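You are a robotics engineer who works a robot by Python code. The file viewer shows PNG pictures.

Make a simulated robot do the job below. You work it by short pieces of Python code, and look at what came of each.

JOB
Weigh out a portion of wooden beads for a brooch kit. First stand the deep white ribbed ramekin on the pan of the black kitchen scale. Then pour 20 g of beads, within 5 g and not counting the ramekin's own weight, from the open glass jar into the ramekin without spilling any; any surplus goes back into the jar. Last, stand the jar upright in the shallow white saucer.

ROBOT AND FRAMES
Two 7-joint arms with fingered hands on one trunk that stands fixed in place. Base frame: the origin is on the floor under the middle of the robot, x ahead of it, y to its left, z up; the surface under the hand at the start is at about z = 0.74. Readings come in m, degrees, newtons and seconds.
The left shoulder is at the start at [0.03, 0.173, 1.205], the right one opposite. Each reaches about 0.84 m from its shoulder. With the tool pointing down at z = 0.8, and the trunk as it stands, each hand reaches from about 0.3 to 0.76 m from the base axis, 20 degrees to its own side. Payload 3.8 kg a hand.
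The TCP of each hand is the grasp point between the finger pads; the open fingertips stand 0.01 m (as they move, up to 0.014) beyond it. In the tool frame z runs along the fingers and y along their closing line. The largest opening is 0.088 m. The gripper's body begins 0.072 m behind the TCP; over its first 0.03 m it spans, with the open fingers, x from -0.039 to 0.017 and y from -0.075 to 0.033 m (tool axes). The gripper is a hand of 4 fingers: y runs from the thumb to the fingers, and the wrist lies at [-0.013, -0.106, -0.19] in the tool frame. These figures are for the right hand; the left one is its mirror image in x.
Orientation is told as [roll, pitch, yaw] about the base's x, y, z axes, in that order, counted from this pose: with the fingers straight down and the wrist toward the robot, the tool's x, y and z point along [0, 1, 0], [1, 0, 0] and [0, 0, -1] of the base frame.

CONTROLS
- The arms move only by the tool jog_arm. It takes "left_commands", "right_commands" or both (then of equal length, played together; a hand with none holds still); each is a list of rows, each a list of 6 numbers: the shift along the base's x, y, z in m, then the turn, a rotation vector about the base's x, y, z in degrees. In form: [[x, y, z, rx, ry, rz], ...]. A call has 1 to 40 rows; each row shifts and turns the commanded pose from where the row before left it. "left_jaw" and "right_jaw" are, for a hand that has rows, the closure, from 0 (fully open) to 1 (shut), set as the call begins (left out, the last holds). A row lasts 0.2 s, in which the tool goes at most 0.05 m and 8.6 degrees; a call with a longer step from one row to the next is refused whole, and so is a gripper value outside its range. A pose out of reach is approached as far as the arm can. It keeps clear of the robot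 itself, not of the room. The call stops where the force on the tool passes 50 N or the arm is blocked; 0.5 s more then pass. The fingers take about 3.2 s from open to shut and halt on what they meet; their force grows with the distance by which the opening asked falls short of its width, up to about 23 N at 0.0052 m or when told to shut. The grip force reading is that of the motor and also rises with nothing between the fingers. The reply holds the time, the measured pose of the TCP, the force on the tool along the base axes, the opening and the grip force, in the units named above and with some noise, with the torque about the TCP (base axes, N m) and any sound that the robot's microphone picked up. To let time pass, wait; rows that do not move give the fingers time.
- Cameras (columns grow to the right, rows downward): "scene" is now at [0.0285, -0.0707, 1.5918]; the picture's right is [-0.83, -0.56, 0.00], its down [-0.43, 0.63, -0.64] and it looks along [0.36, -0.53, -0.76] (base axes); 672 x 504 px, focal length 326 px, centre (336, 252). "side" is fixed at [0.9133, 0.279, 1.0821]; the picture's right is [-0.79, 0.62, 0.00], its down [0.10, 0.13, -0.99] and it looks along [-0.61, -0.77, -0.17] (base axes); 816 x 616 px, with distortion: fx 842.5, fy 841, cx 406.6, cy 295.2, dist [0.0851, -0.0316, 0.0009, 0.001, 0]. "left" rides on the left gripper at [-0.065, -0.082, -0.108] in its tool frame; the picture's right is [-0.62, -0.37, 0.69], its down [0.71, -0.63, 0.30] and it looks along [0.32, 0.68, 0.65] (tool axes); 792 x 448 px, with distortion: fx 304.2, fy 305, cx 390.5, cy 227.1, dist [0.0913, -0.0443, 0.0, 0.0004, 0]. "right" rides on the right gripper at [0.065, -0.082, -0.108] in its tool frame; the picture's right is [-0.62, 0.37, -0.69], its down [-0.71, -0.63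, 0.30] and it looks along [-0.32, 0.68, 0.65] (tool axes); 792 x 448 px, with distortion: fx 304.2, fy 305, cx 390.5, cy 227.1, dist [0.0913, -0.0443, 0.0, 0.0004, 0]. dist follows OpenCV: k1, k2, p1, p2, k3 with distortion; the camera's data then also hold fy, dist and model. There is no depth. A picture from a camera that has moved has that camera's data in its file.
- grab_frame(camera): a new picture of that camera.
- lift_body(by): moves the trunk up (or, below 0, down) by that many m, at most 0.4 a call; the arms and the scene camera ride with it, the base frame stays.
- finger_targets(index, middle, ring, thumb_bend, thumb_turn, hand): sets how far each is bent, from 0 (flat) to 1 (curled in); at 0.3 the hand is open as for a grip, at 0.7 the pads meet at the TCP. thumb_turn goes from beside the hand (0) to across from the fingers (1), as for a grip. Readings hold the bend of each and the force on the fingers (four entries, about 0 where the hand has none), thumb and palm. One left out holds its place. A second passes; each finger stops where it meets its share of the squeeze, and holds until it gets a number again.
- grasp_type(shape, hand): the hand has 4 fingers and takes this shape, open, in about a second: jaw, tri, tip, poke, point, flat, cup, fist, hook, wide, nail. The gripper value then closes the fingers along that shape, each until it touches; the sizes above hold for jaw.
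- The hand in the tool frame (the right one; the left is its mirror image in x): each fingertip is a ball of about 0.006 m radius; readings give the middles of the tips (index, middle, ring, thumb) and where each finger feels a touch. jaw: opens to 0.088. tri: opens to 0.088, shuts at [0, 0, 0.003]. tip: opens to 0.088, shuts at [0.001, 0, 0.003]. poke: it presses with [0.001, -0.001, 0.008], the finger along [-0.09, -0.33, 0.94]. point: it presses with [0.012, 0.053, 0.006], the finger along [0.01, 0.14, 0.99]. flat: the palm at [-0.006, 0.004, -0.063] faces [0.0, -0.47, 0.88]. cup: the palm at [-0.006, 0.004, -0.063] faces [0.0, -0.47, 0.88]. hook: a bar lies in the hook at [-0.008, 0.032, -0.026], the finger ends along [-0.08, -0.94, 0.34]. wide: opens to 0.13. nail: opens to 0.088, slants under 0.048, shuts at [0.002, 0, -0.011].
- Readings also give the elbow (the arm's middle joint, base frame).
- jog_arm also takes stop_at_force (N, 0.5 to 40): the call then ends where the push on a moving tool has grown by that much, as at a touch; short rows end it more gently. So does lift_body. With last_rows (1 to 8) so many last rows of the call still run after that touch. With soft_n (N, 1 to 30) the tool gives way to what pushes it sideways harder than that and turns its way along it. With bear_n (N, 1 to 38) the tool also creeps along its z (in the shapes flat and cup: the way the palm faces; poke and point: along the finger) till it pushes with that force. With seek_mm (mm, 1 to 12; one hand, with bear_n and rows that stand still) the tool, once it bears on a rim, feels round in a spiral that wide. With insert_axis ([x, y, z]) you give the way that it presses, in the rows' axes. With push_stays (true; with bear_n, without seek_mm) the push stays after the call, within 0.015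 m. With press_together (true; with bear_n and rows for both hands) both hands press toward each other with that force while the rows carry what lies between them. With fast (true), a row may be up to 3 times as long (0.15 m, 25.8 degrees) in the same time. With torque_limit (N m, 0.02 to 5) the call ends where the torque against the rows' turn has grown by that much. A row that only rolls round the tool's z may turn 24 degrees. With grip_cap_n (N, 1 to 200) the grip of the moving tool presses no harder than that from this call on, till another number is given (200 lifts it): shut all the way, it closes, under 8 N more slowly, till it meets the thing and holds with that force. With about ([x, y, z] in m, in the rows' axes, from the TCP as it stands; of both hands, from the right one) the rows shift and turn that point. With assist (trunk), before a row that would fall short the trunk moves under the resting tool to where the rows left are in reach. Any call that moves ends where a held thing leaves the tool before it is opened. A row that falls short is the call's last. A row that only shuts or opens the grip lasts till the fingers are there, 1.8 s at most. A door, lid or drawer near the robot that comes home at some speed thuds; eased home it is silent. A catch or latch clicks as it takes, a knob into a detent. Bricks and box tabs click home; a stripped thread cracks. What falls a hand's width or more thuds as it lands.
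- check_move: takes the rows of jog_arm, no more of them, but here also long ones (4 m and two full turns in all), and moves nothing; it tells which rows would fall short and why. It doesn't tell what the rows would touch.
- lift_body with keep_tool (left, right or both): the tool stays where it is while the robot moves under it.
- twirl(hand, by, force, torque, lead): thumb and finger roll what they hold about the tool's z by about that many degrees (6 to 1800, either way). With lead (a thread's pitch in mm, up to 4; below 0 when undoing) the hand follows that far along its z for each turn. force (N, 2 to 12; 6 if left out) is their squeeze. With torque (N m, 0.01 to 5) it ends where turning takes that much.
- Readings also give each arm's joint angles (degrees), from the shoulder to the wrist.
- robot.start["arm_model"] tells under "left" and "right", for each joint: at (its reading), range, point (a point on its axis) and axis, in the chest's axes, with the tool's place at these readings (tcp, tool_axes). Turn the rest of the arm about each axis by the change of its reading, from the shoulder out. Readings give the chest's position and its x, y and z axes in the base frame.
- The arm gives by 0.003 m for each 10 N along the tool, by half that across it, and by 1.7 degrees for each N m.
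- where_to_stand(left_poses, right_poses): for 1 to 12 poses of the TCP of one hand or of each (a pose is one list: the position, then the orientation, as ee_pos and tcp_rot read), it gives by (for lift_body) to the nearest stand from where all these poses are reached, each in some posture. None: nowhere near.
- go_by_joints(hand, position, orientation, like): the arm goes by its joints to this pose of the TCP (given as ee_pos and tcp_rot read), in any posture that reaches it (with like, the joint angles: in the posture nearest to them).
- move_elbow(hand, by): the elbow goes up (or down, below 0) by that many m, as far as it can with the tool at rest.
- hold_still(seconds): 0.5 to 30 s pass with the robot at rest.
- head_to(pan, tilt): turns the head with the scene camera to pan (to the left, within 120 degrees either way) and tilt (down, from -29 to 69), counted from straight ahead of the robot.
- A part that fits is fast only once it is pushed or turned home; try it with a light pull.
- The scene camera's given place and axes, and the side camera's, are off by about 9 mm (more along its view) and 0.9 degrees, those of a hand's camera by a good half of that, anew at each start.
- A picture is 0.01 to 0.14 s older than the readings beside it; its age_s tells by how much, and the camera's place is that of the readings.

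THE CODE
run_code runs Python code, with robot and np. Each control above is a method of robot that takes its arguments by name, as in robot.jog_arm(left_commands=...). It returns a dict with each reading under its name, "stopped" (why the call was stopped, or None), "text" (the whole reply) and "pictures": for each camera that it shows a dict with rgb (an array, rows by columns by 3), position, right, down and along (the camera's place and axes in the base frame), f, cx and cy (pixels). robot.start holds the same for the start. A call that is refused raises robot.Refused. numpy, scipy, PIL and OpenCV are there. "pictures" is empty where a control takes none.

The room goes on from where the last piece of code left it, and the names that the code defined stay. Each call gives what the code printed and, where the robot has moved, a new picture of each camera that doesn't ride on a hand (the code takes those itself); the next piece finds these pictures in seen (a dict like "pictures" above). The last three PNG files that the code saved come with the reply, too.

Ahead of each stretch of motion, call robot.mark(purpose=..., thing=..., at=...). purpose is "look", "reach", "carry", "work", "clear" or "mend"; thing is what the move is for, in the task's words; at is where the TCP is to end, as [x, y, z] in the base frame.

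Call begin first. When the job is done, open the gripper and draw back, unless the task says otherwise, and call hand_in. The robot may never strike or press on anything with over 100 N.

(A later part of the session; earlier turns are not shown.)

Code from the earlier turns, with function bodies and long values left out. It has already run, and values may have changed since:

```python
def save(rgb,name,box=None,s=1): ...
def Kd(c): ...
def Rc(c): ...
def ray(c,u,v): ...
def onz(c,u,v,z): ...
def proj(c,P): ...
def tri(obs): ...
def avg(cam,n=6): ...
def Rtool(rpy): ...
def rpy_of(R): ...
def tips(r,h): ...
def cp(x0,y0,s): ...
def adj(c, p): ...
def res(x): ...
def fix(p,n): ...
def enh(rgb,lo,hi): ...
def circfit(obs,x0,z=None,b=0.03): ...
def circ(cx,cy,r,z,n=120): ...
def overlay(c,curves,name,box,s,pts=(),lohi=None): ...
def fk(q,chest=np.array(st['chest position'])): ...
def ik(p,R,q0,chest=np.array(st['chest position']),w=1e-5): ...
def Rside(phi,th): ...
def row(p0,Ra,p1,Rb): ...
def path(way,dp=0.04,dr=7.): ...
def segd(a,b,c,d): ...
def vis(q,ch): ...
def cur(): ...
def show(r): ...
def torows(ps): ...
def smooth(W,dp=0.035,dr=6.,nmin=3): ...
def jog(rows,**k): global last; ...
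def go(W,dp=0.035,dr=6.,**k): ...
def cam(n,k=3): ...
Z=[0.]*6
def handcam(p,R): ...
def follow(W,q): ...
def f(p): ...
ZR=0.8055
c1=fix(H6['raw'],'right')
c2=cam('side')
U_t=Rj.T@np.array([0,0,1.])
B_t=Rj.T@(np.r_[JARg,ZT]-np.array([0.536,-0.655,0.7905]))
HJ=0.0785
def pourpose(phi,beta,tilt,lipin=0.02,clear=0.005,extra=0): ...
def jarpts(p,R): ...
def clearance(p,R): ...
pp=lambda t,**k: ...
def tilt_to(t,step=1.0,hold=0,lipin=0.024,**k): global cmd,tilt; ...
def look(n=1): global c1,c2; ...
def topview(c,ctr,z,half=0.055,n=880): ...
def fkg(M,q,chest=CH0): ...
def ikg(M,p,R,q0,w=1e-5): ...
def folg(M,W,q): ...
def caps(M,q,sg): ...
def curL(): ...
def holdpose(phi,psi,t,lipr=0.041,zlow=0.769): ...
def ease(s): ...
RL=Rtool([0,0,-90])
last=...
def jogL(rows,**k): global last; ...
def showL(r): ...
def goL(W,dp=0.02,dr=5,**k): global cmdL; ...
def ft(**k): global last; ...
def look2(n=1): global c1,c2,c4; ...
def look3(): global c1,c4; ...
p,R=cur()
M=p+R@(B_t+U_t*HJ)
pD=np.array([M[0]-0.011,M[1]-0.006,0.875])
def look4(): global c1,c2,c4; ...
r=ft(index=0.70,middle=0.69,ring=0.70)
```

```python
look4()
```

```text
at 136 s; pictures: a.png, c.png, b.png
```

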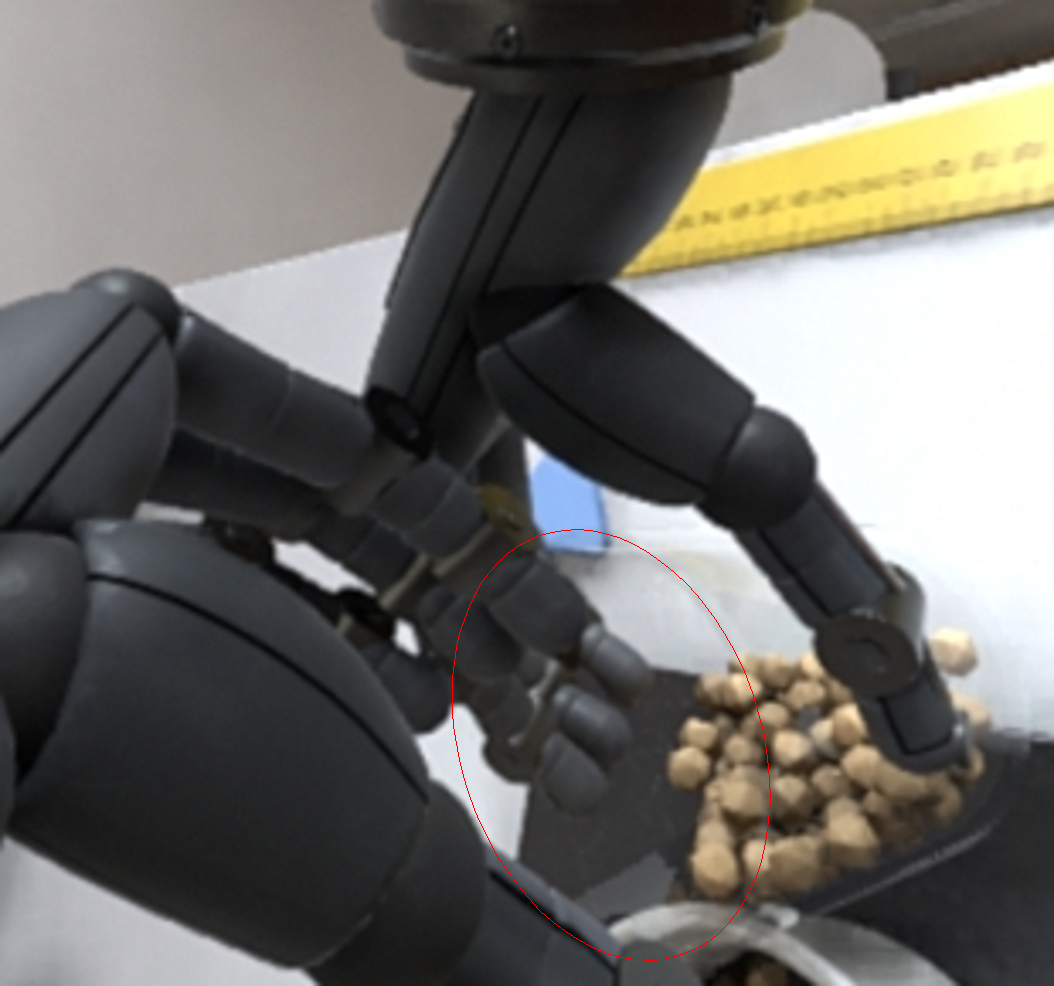

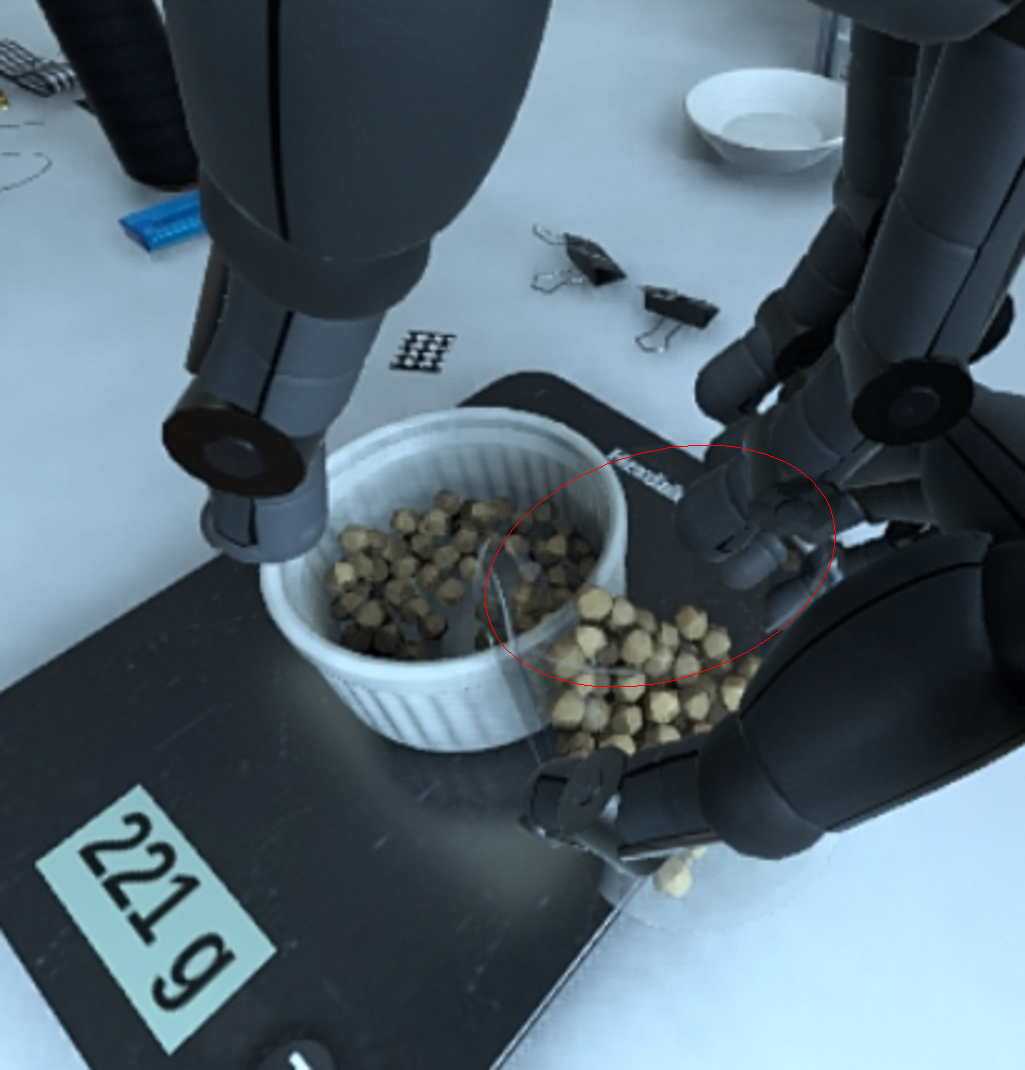

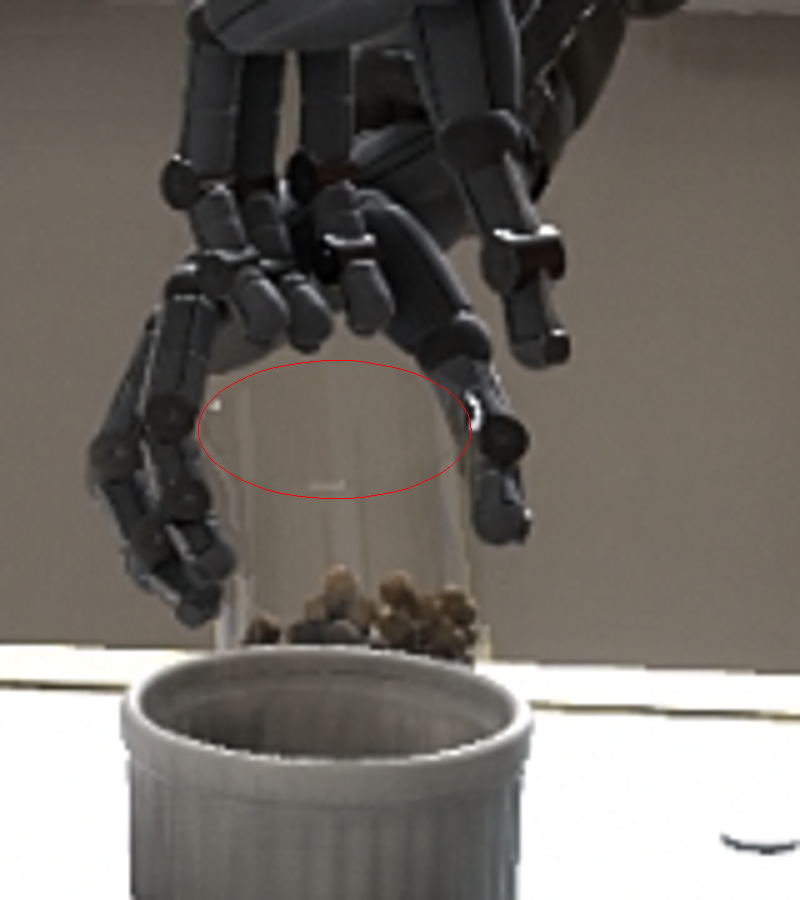

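```python
c3=cam('scene',2)
C=np.array([0.3062,-0.3738])
r=goL([(np.array([0.275,-0.385,0.872]),RL)],0.02)
r=ft(index=0.35,middle=0.34,ring=0.36,thumb_bend=0.05)
r=goL([(np.array([C[0]-0.008,C[1]+0.021,0.855]),RL),(np.array([C[0]-0.0075,C[1]+0.023,0.82]),RL)],0.015); showL(r); print(r['right_finger forces'],r['right_touch'])
look2()
overlay(c2,[circ(*C,.044,ZR)],'b.png',(400,290,560,460),5.5,tips(last,'left'))
```

```text
stopped: None 140.6
left_ee_pos: [0.2996, -0.351, 0.8206]
left_force: [-0.4, 0.5, -0.1]
left_finger_gap: 0.0865
left_grip_force: 0.0
left_bend: [0.39, 0.34, 0.36, 0.0, 0.96]
left_finger forces: [0.1, 0.1, 0.1, 0.0, 0.0, 0.0]
left_fingertips: [[-0.0046, 0.0365, 0.0062], [0.0094, 0.0445, 0.0033], [0.0228, 0.0431, -0.0003], [-0.0015, -0.0642, -0.0047]]
right_force: [0.2, -0.1, -2.8]
[8.5, 5.5, 1.9, 0.0, 15.0, 0.0] [[0.0057, 0.0312, 0.0015], [-0.0099, 0.032, 0.0033], [-0.0229, 0.0296, 0.0015], [0.0007, -0.0333, -0.002]]
at 141 s; pictures: scene, side, a.png, c.png, b.png
```

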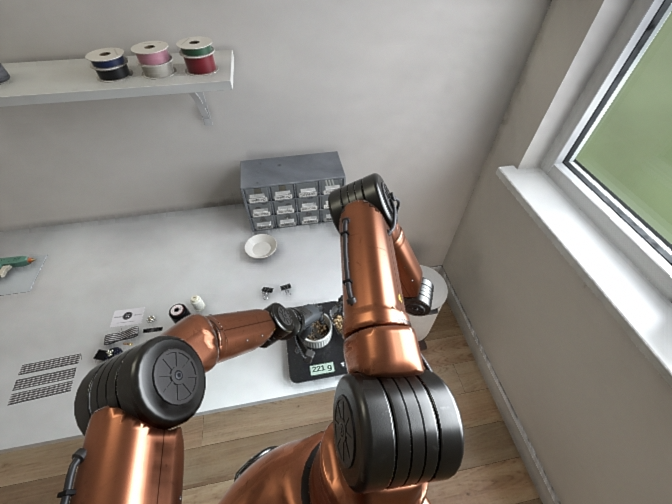

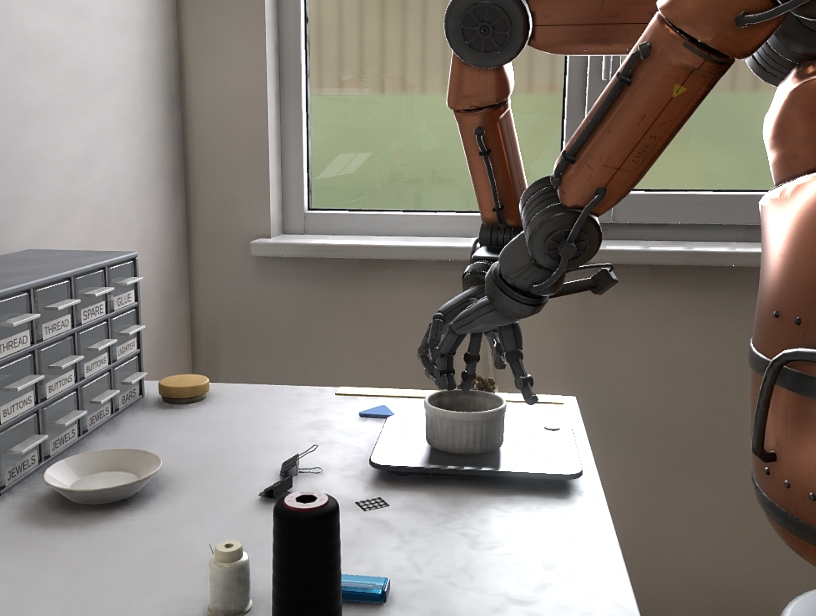

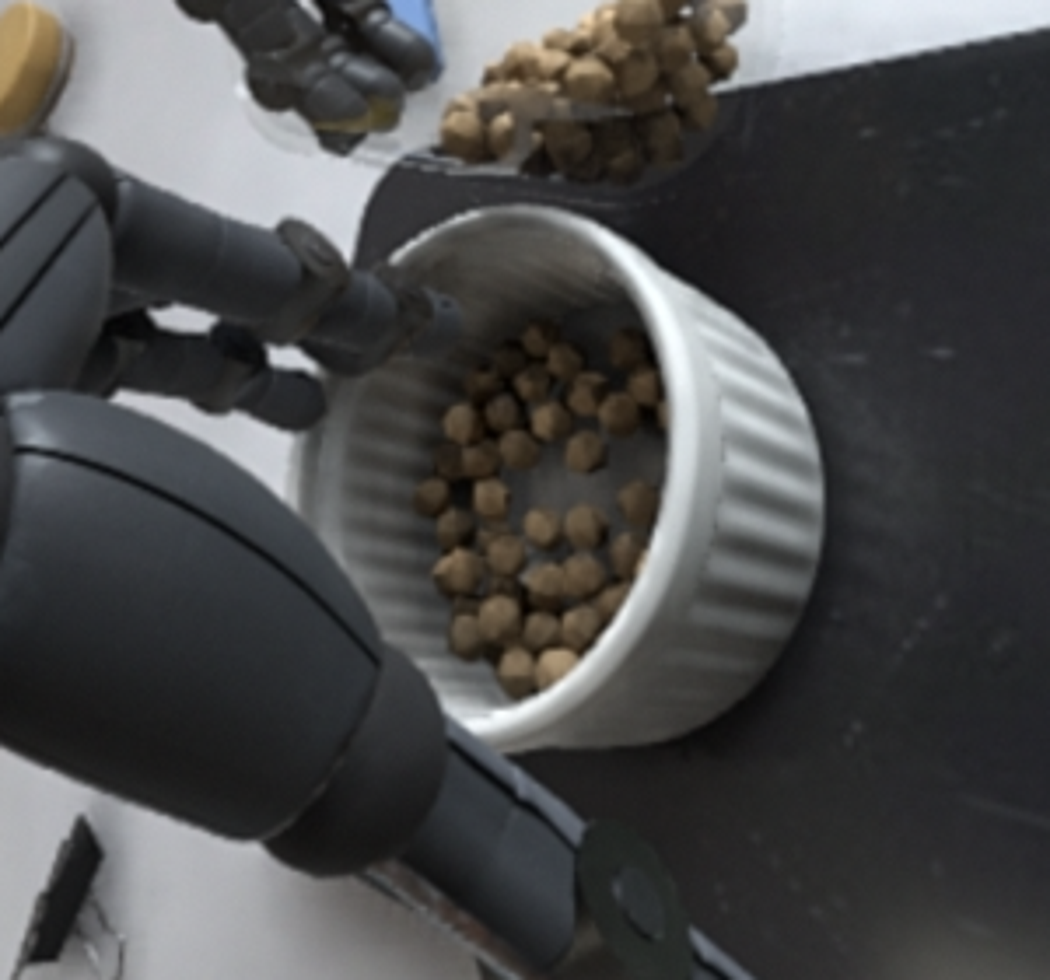

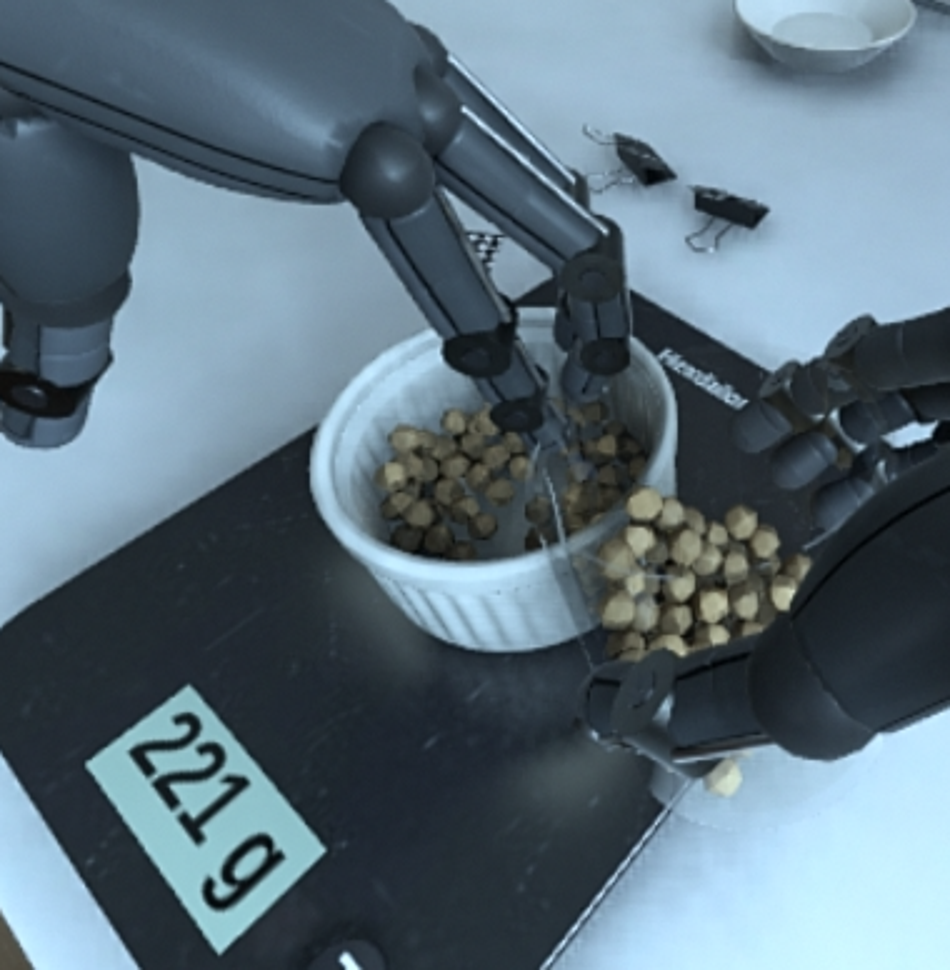

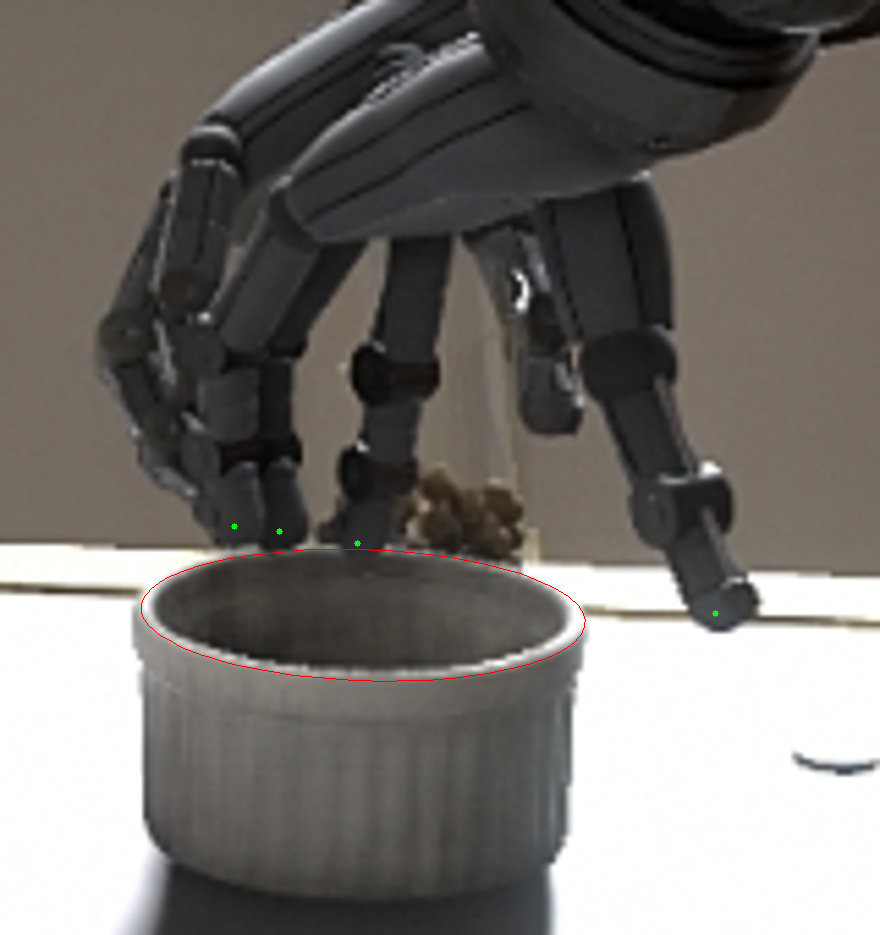

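```python
C=np.array([0.3068,-0.3745])
r=jogL([[0,0,-0.005,0,0,0]]*6+[[0,0,-0.003,0,0,0]]*2+[[0,0,-0.002,0,0,0]]*4,stop_at_force=4); showL(r)
if curL()[0][2]<0.783:
    r=ft(index=0.69,middle=0.715,ring=0.70)
    for i in range(4):
        if min(r['left_bend'][:3])>0.67: break
        r=last=robot.hold_still(seconds=0.5)
    showL(r)
look3()
```

```text
stopped: None 143.4
left_ee_pos: [0.2981, -0.3526, 0.7788]
left_force: [0.0, 0.8, 2.5]
left_finger_gap: 0.0853
left_grip_force: 0.0
left_bend: [0.39, 0.34, 0.36, 0.0, 0.96]
left_finger forces: [0.1, 0.0, 0.0, 0.0, 0.0, 0.1]
left_fingertips: [[-0.0046, 0.0353, 0.0059], [0.0094, 0.0445, 0.0033], [0.0228, 0.0431, -0.0003], [-0.0015, -0.0642, -0.0047]]
right_force: [-1.0, -0.1, -2.6]
stopped: None 148.5
left_ee_pos: [0.2982, -0.3519, 0.7778]
left_force: [1.0, -1.0, 3.4]
left_mean force: [-0.3, -1.23, 3.6]
left_finger_gap: 0.0629
left_grip_force: 1.3
left_bend: [0.61, 0.48, 0.7, 0.0, 0.99]
left_finger forces: [0.0, 3.3, 0.0, 0.0, 0.1, 0.0]
left_fingertips: [[-0.0082, 0.0129, 0.0046], [0.0106, 0.0285, 0.0057], [0.0229, 0.0079, 0.0001], [-0.0015, -0.0642, -0.0047]]
left_touch: [-, [0.0071, 0.0294, 0.0117], -, -]
right_force: [-0.5, 0.3, -2.5]
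at 150 s; pictures: scene, side, a.png, c.png
```

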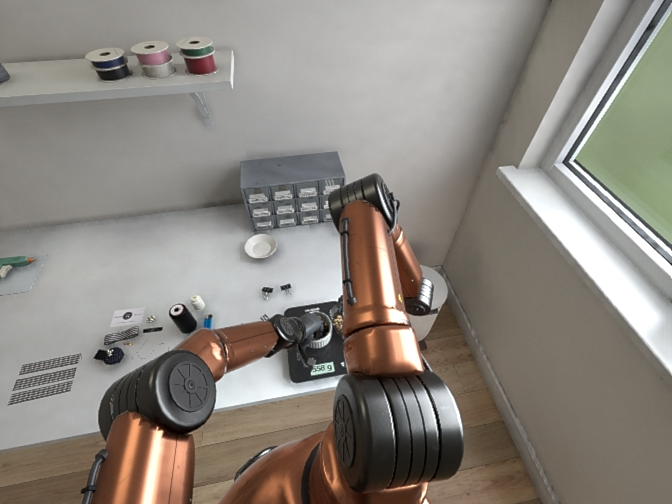

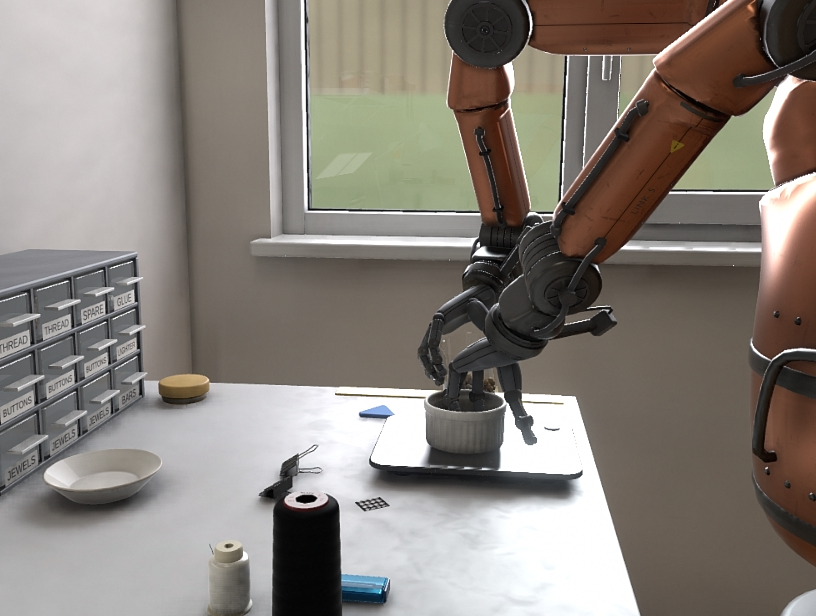

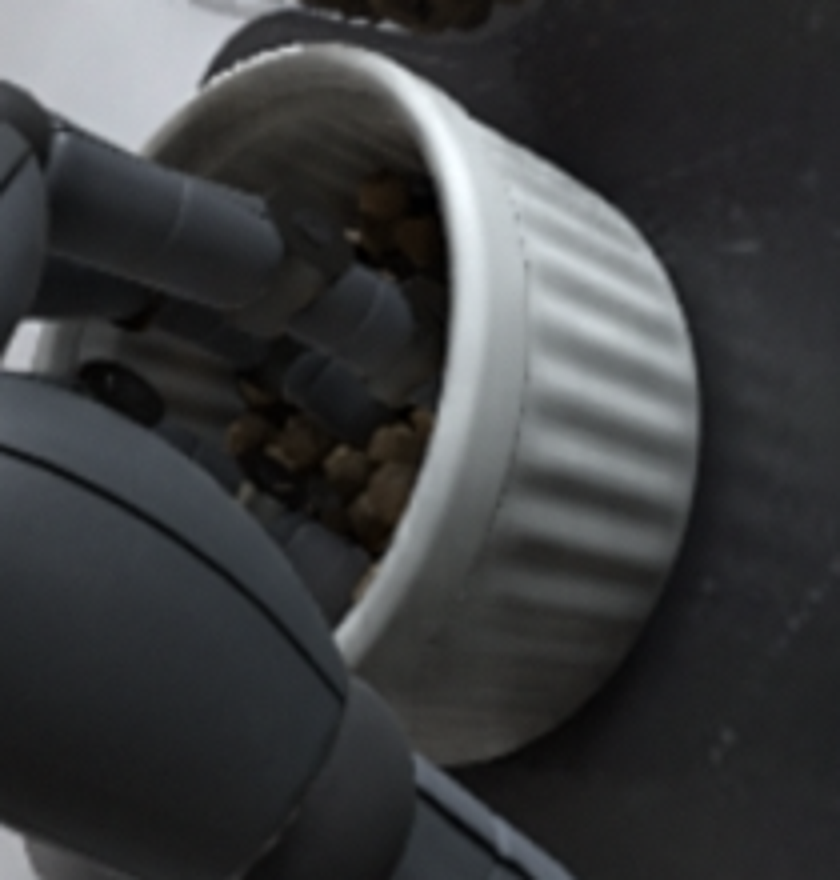

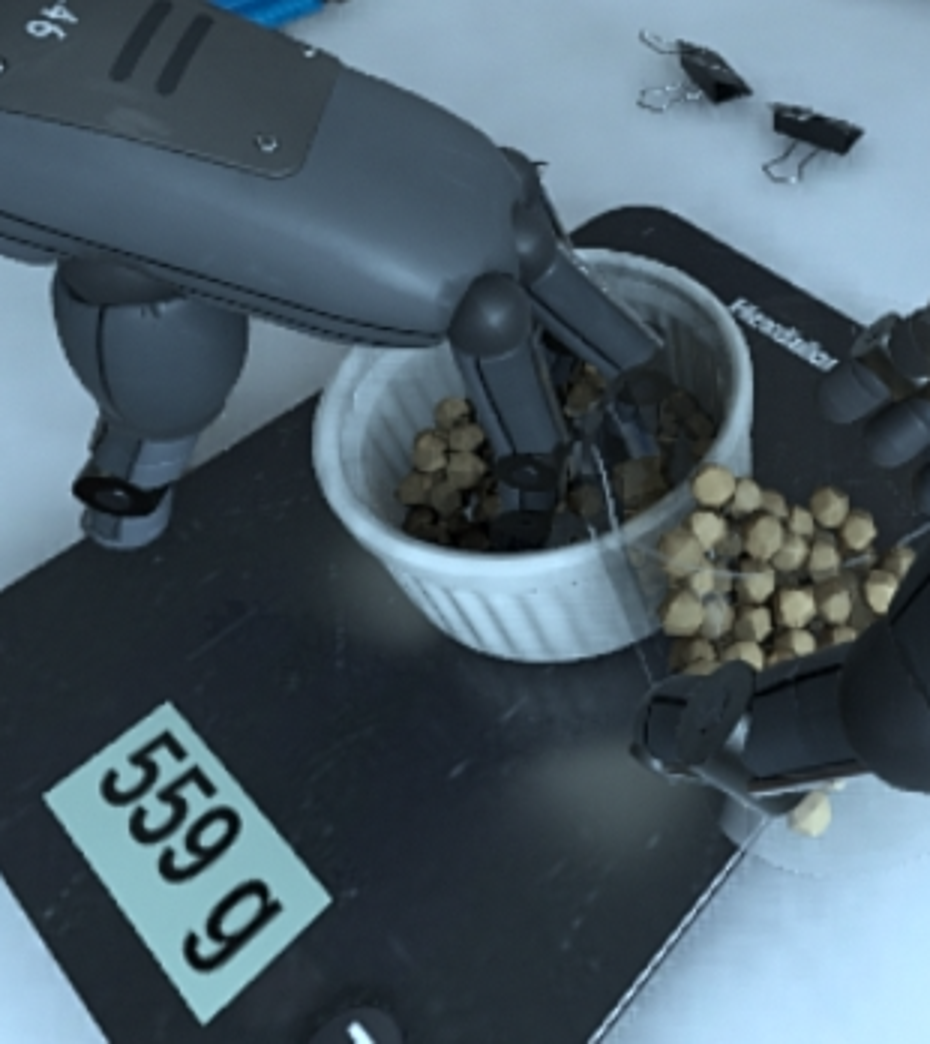

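```python
r=jogL([[0,0,0.0015,0,0,0],[0,0,0.001,0,0,0]]+[Z]*6); showL(r)
look3()
```

```text
stopped: None 155.4
left_ee_pos: [0.2982, -0.3513, 0.7798]
left_force: [0.0, -0.5, 0.0]
left_mean force: [-0.32, -0.01, 0.1]
left_finger_gap: 0.0629
left_grip_force: 0.0
left_bend: [0.61, 0.5, 0.7, 0.0, 0.99]
left_finger forces: [0.0, 0.1, 0.0, 0.1, 0.1, 0.1]
left_fingertips: [[-0.0082, 0.0129, 0.0046], [0.0111, 0.0268, 0.0046], [0.0229, 0.0079, 0.0001], [-0.0015, -0.0642, -0.0047]]
right_force: [-0.8, -0.2, -2.5]
at 157 s; pictures: scene, side, a.png, c.png
```

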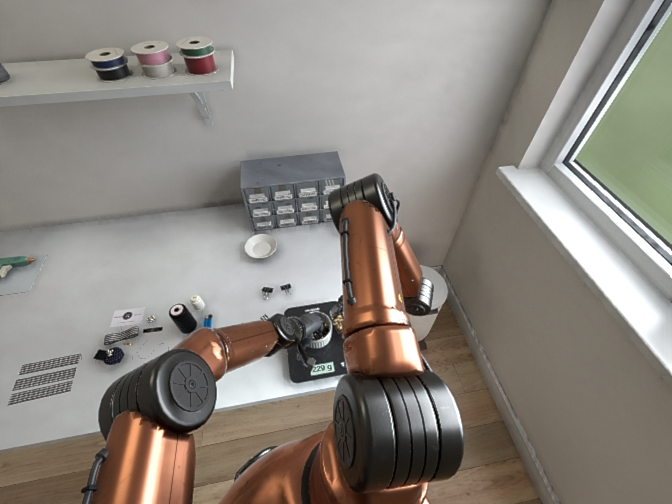

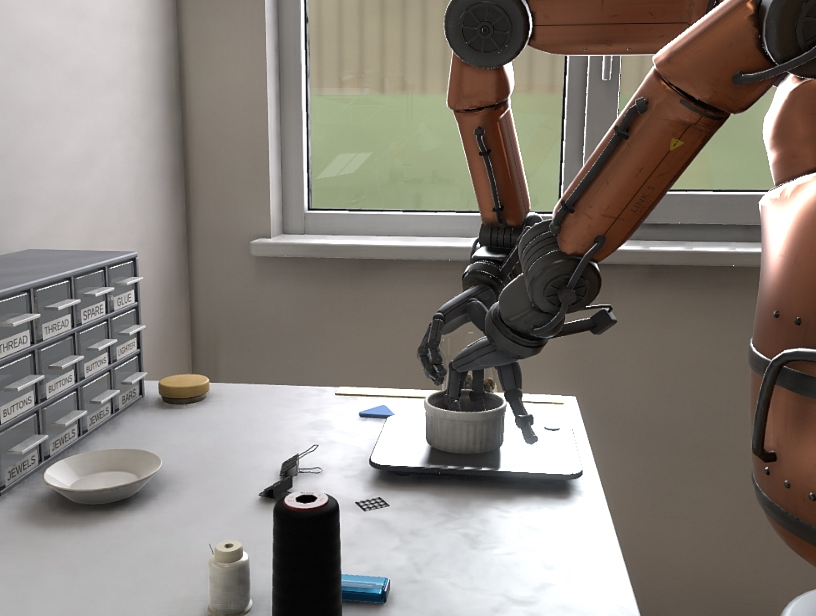

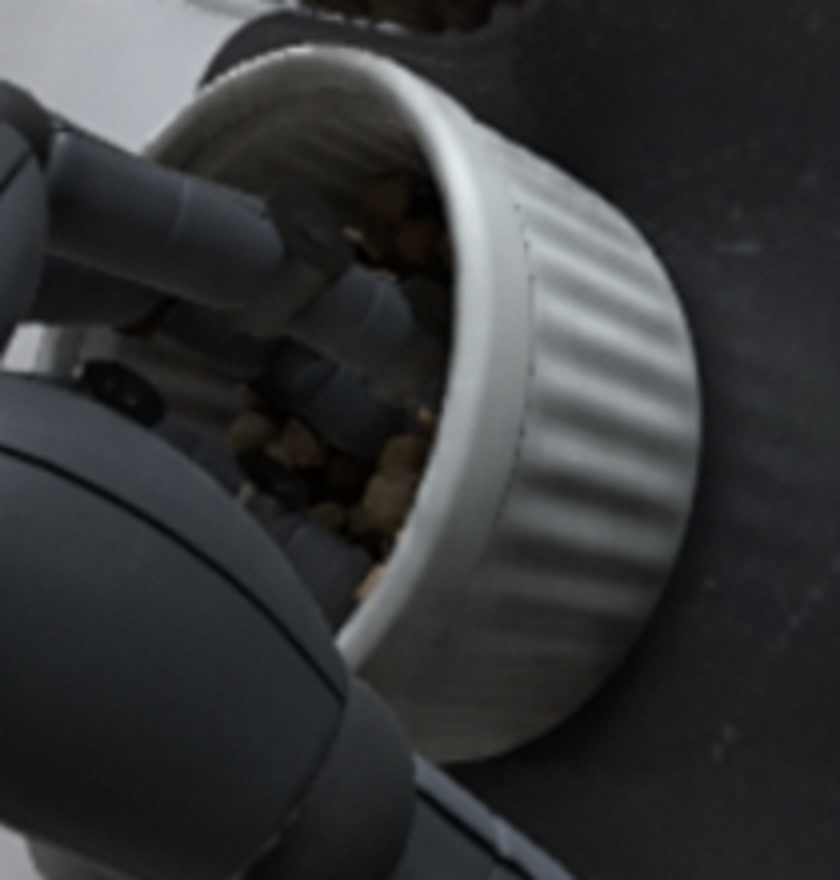

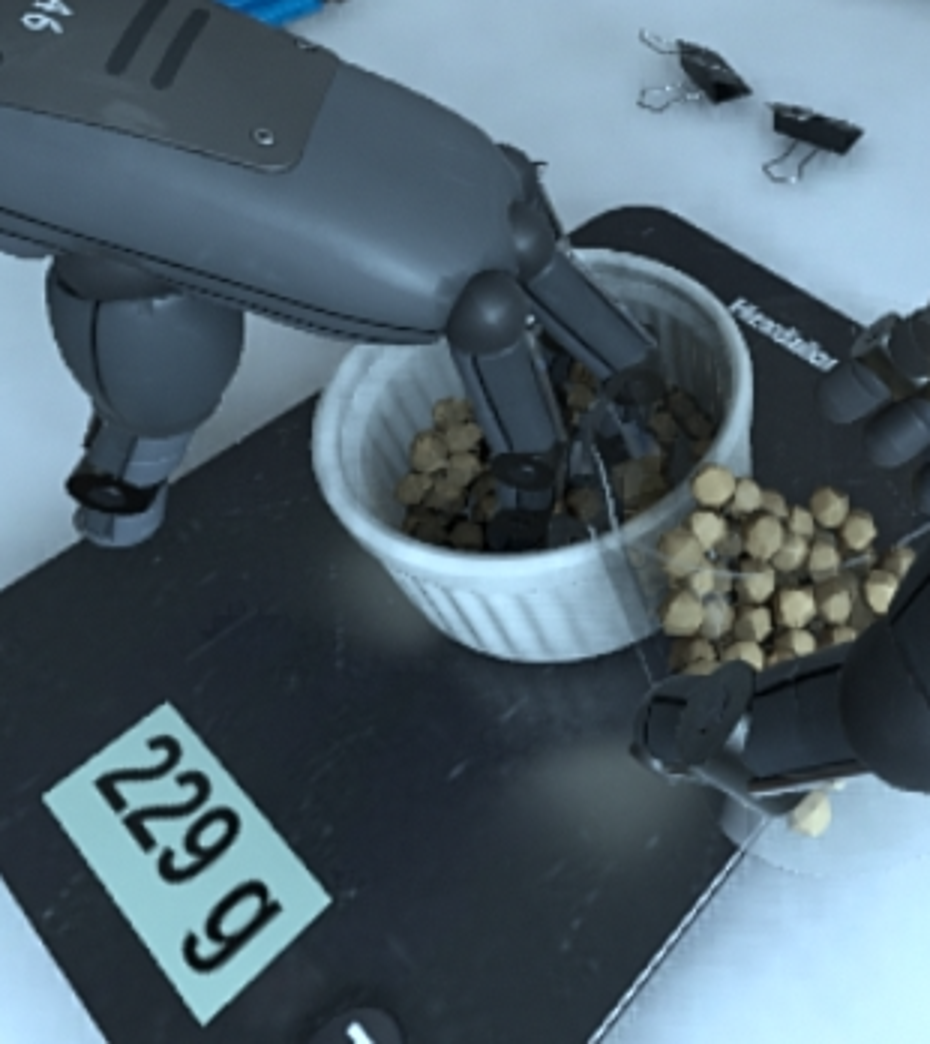

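```python
r=ft(index=0.70,middle=0.72,ring=0.705)
r=jogL([[0.0005,0,0,0,0,0],[0.0005,0,0,0,0,0]]); showL(r)
look3()
```

```text
stopped: None 162.8
left_ee_pos: [0.2992, -0.3529, 0.7795]
left_force: [-0.8, -0.5, -0.7]
left_finger_gap: 0.0555
left_grip_force: 0.1
left_bend: [0.7, 0.72, 0.7, 0.0, 0.98]
left_finger forces: [0.1, 0.0, 0.1, 0.0, 0.1, 0.1]
left_fingertips: [[-0.0049, 0.0058, 0.0025], [0.0086, 0.0033, 0.0005], [0.0229, 0.0079, 0.0001], [-0.0015, -0.0642, -0.0047]]
right_force: [0.6, -0.3, -2.0]
at 164 s; pictures: scene, side, a.png, c.png
```

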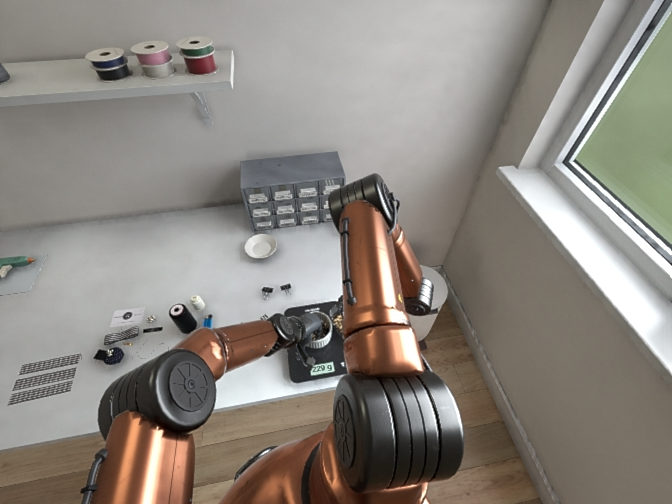

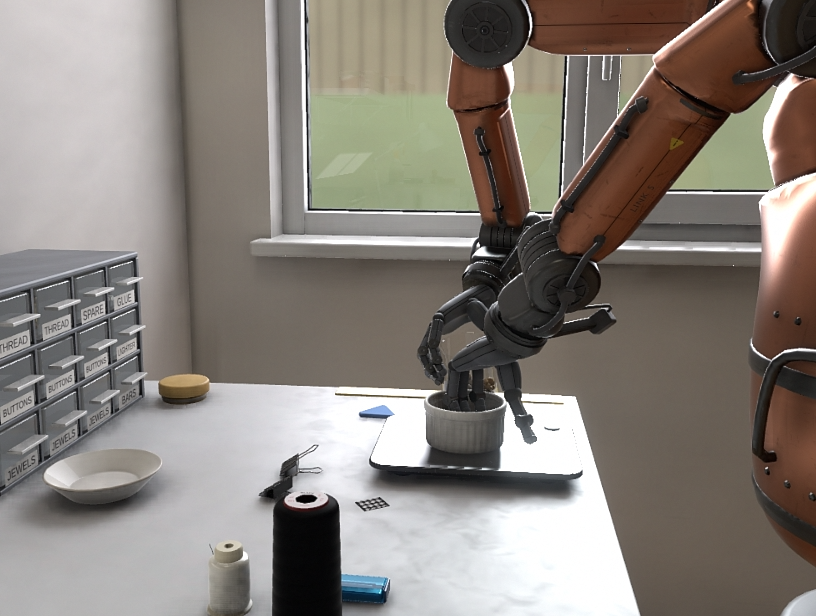

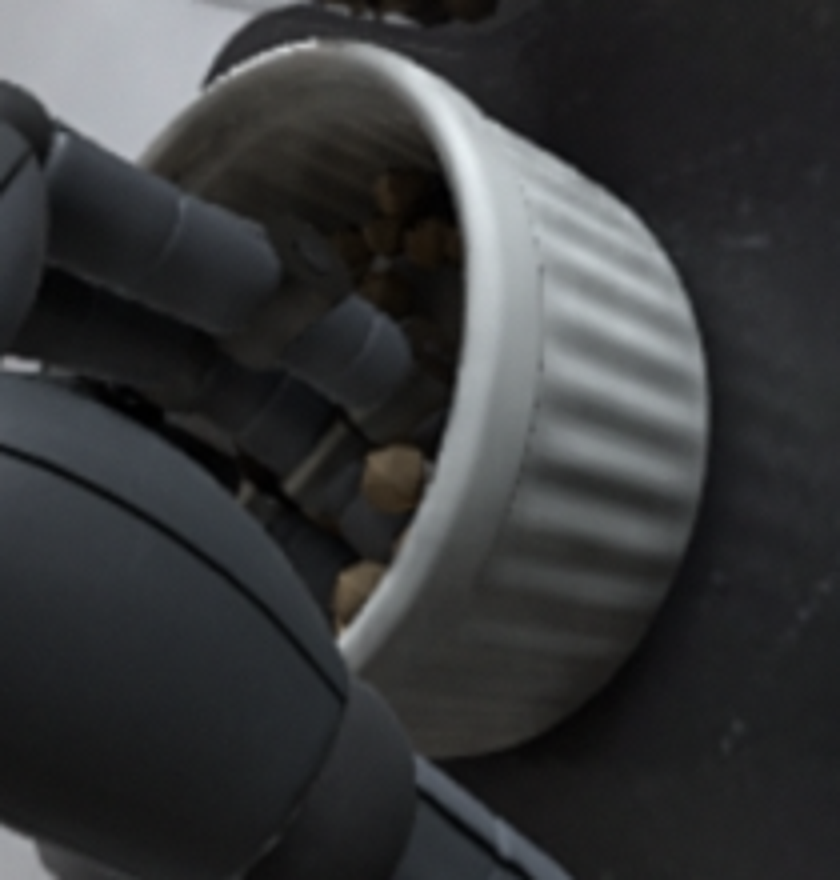

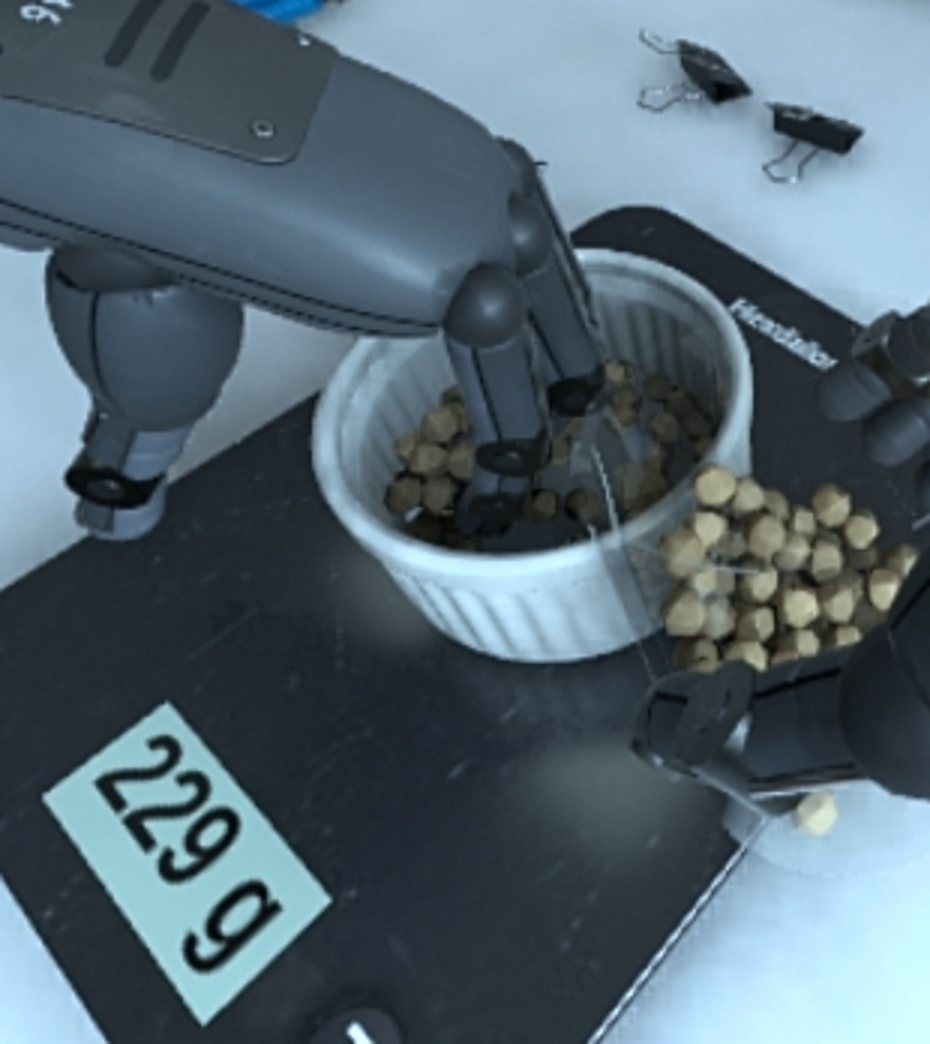

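```python
r=jogL([[0,0,-0.002,0,0,0]]*2)
r=ft(index=0.73,middle=0.745,ring=0.73)
r=jogL([[0,0,-0.002,0,0,0]]*2)
r=ft(index=0.755,middle=0.775,ring=0.755)
r=jogL([[0,0,-0.002,0,0,0]]*2,stop_at_force=4); showL(r)
look3()
```

```text
stopped: None 174.2
left_ee_pos: [0.2987, -0.3511, 0.7685]
left_force: [0.4, 0.7, 2.1]
left_finger_gap: 0.0461
left_grip_force: 0.7
left_bend: [0.75, 0.77, 0.75, 0.0, 0.99]
left_finger forces: [1.3, 0.0, 0.0, 0.0, 0.0, 0.0]
left_fingertips: [[-0.0036, -0.0026, -0.0036], [0.008, -0.0044, -0.0084], [0.0218, -0.0039, -0.0073], [-0.0015, -0.0642, -0.0047]]
left_touch: [[-0.0079, -0.0054, 0.0033], -, -, -]
right_force: [0.4, -0.3, -1.6]
at 176 s; pictures: scene, side, a.png, c.png
```

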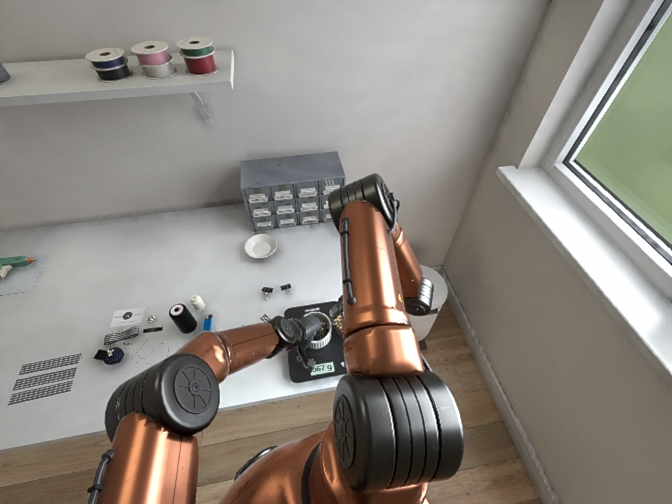

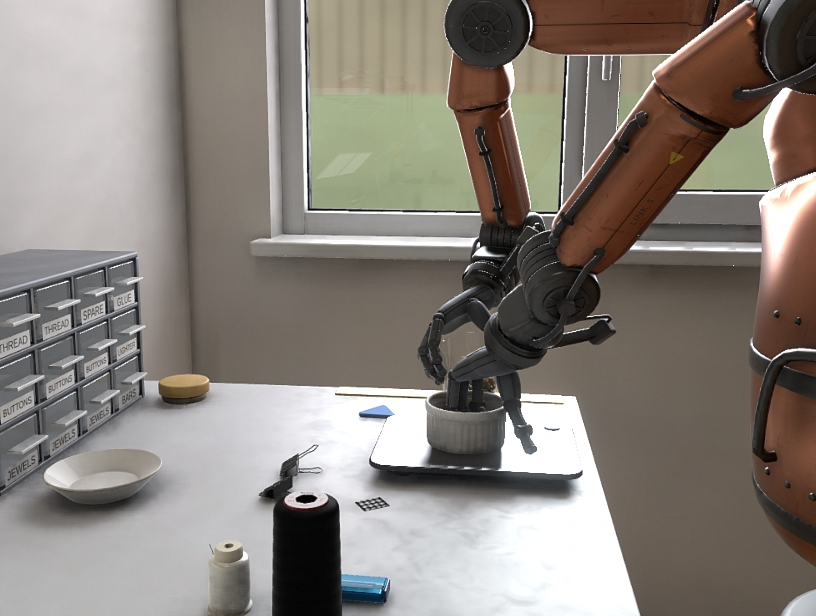

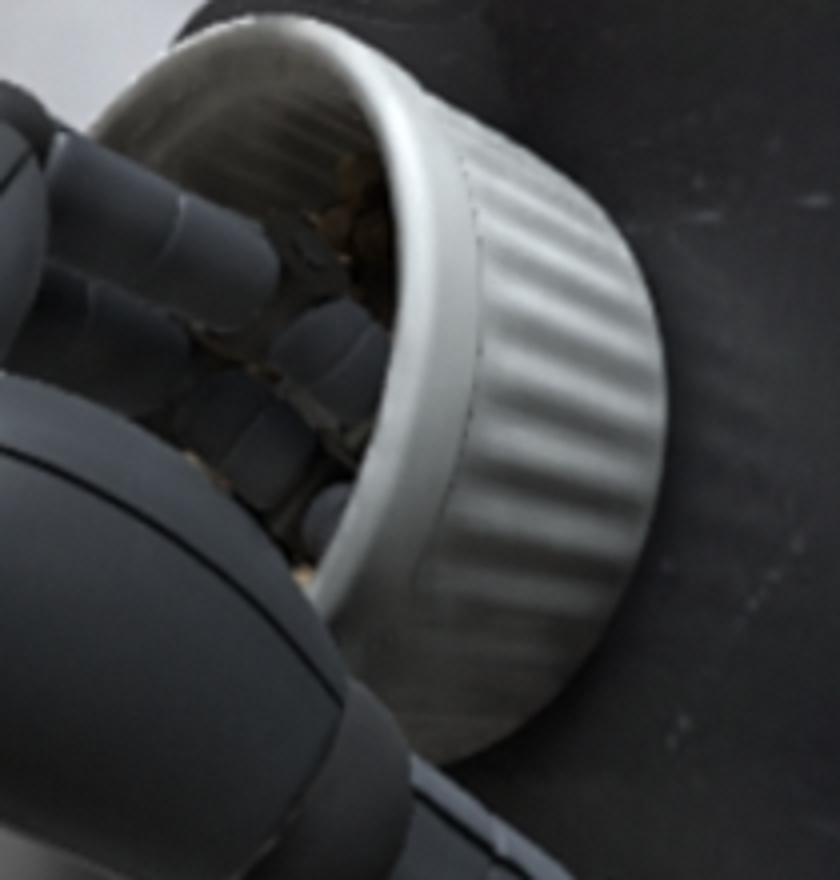

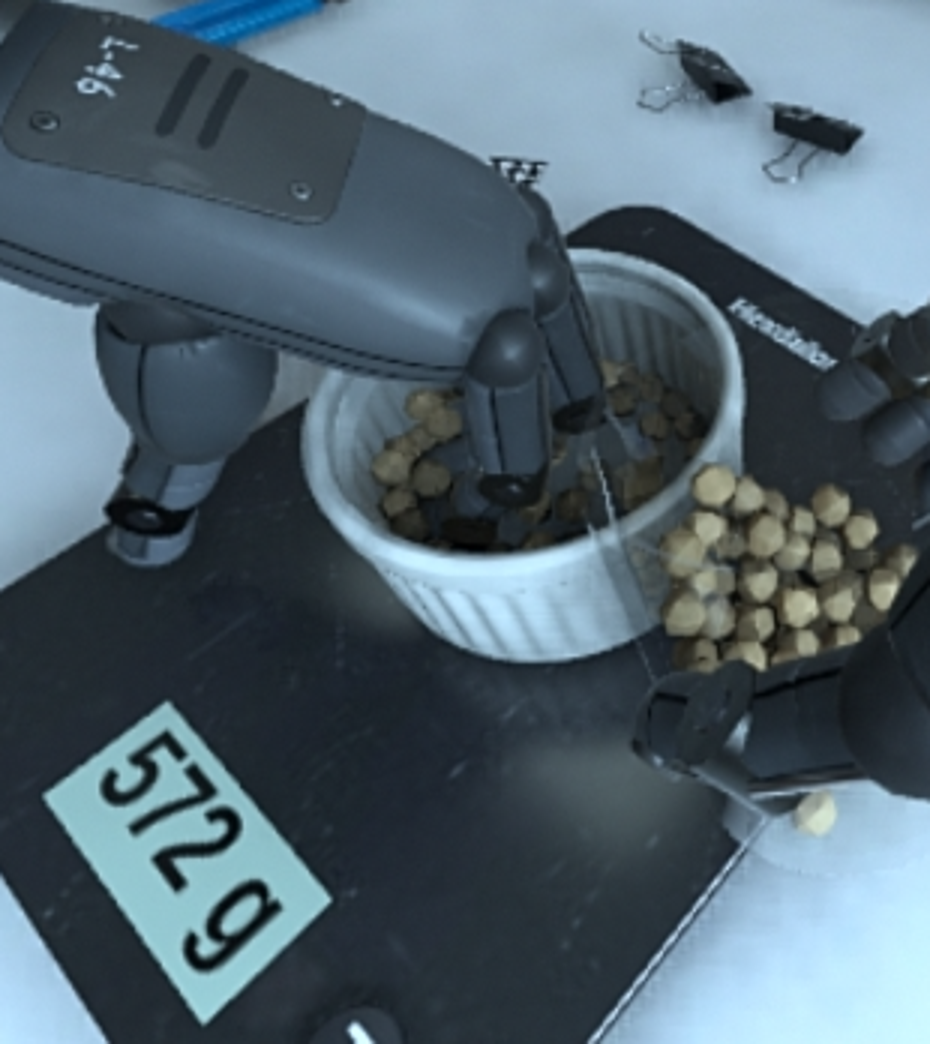

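```python
r=jogL([[0,-0.0005,0.0015,0,0,0]])
r=ft(index=0.795,middle=0.80,ring=0.79); showL(r)
r=jogL([[0,-0.0015,0,0,0,0]]*2)
r=ft(index=0.86,middle=0.85,ring=0.85); showL(r)
look3()
```

```text
stopped: None 181.3
left_ee_pos: [0.2994, -0.3509, 0.768]
left_force: [-0.6, -0.6, -0.9]
left_mean force: [0.04, -0.31, 0.41]
left_finger_gap: 0.0455
left_grip_force: 0.1
left_bend: [0.75, 0.8, 0.79, 0.0, 0.99]
left_finger forces: [0.0, 0.1, 0.1, 0.0, 0.0, 0.0]
left_fingertips: [[-0.0033, -0.0042, -0.0039], [0.0075, -0.0079, -0.0129], [0.0202, -0.0079, -0.0138], [-0.0015, -0.0642, -0.0047]]
right_force: [-0.1, 0.4, -2.4]
stopped: None 184.2
left_ee_pos: [0.2998, -0.3558, 0.7685]
left_force: [-0.7, -1.0, 0.3]
left_mean force: [0.04, -0.38, -0.03]
left_finger_gap: 0.0395
left_grip_force: 0.1
left_bend: [0.8, 0.84, 0.83, 0.0, 0.99]
left_finger forces: [0.0, 0.0, 0.0, 0.0, 0.0, 0.0]
left_fingertips: [[-0.0028, -0.0096, -0.012], [0.0068, -0.0106, -0.0222], [0.0209, -0.0126, -0.0228], [-0.0015, -0.0642, -0.0047]]
right_force: [0.9, -0.2, -3.2]
at 186 s; pictures: scene, side, a.png, c.png
```

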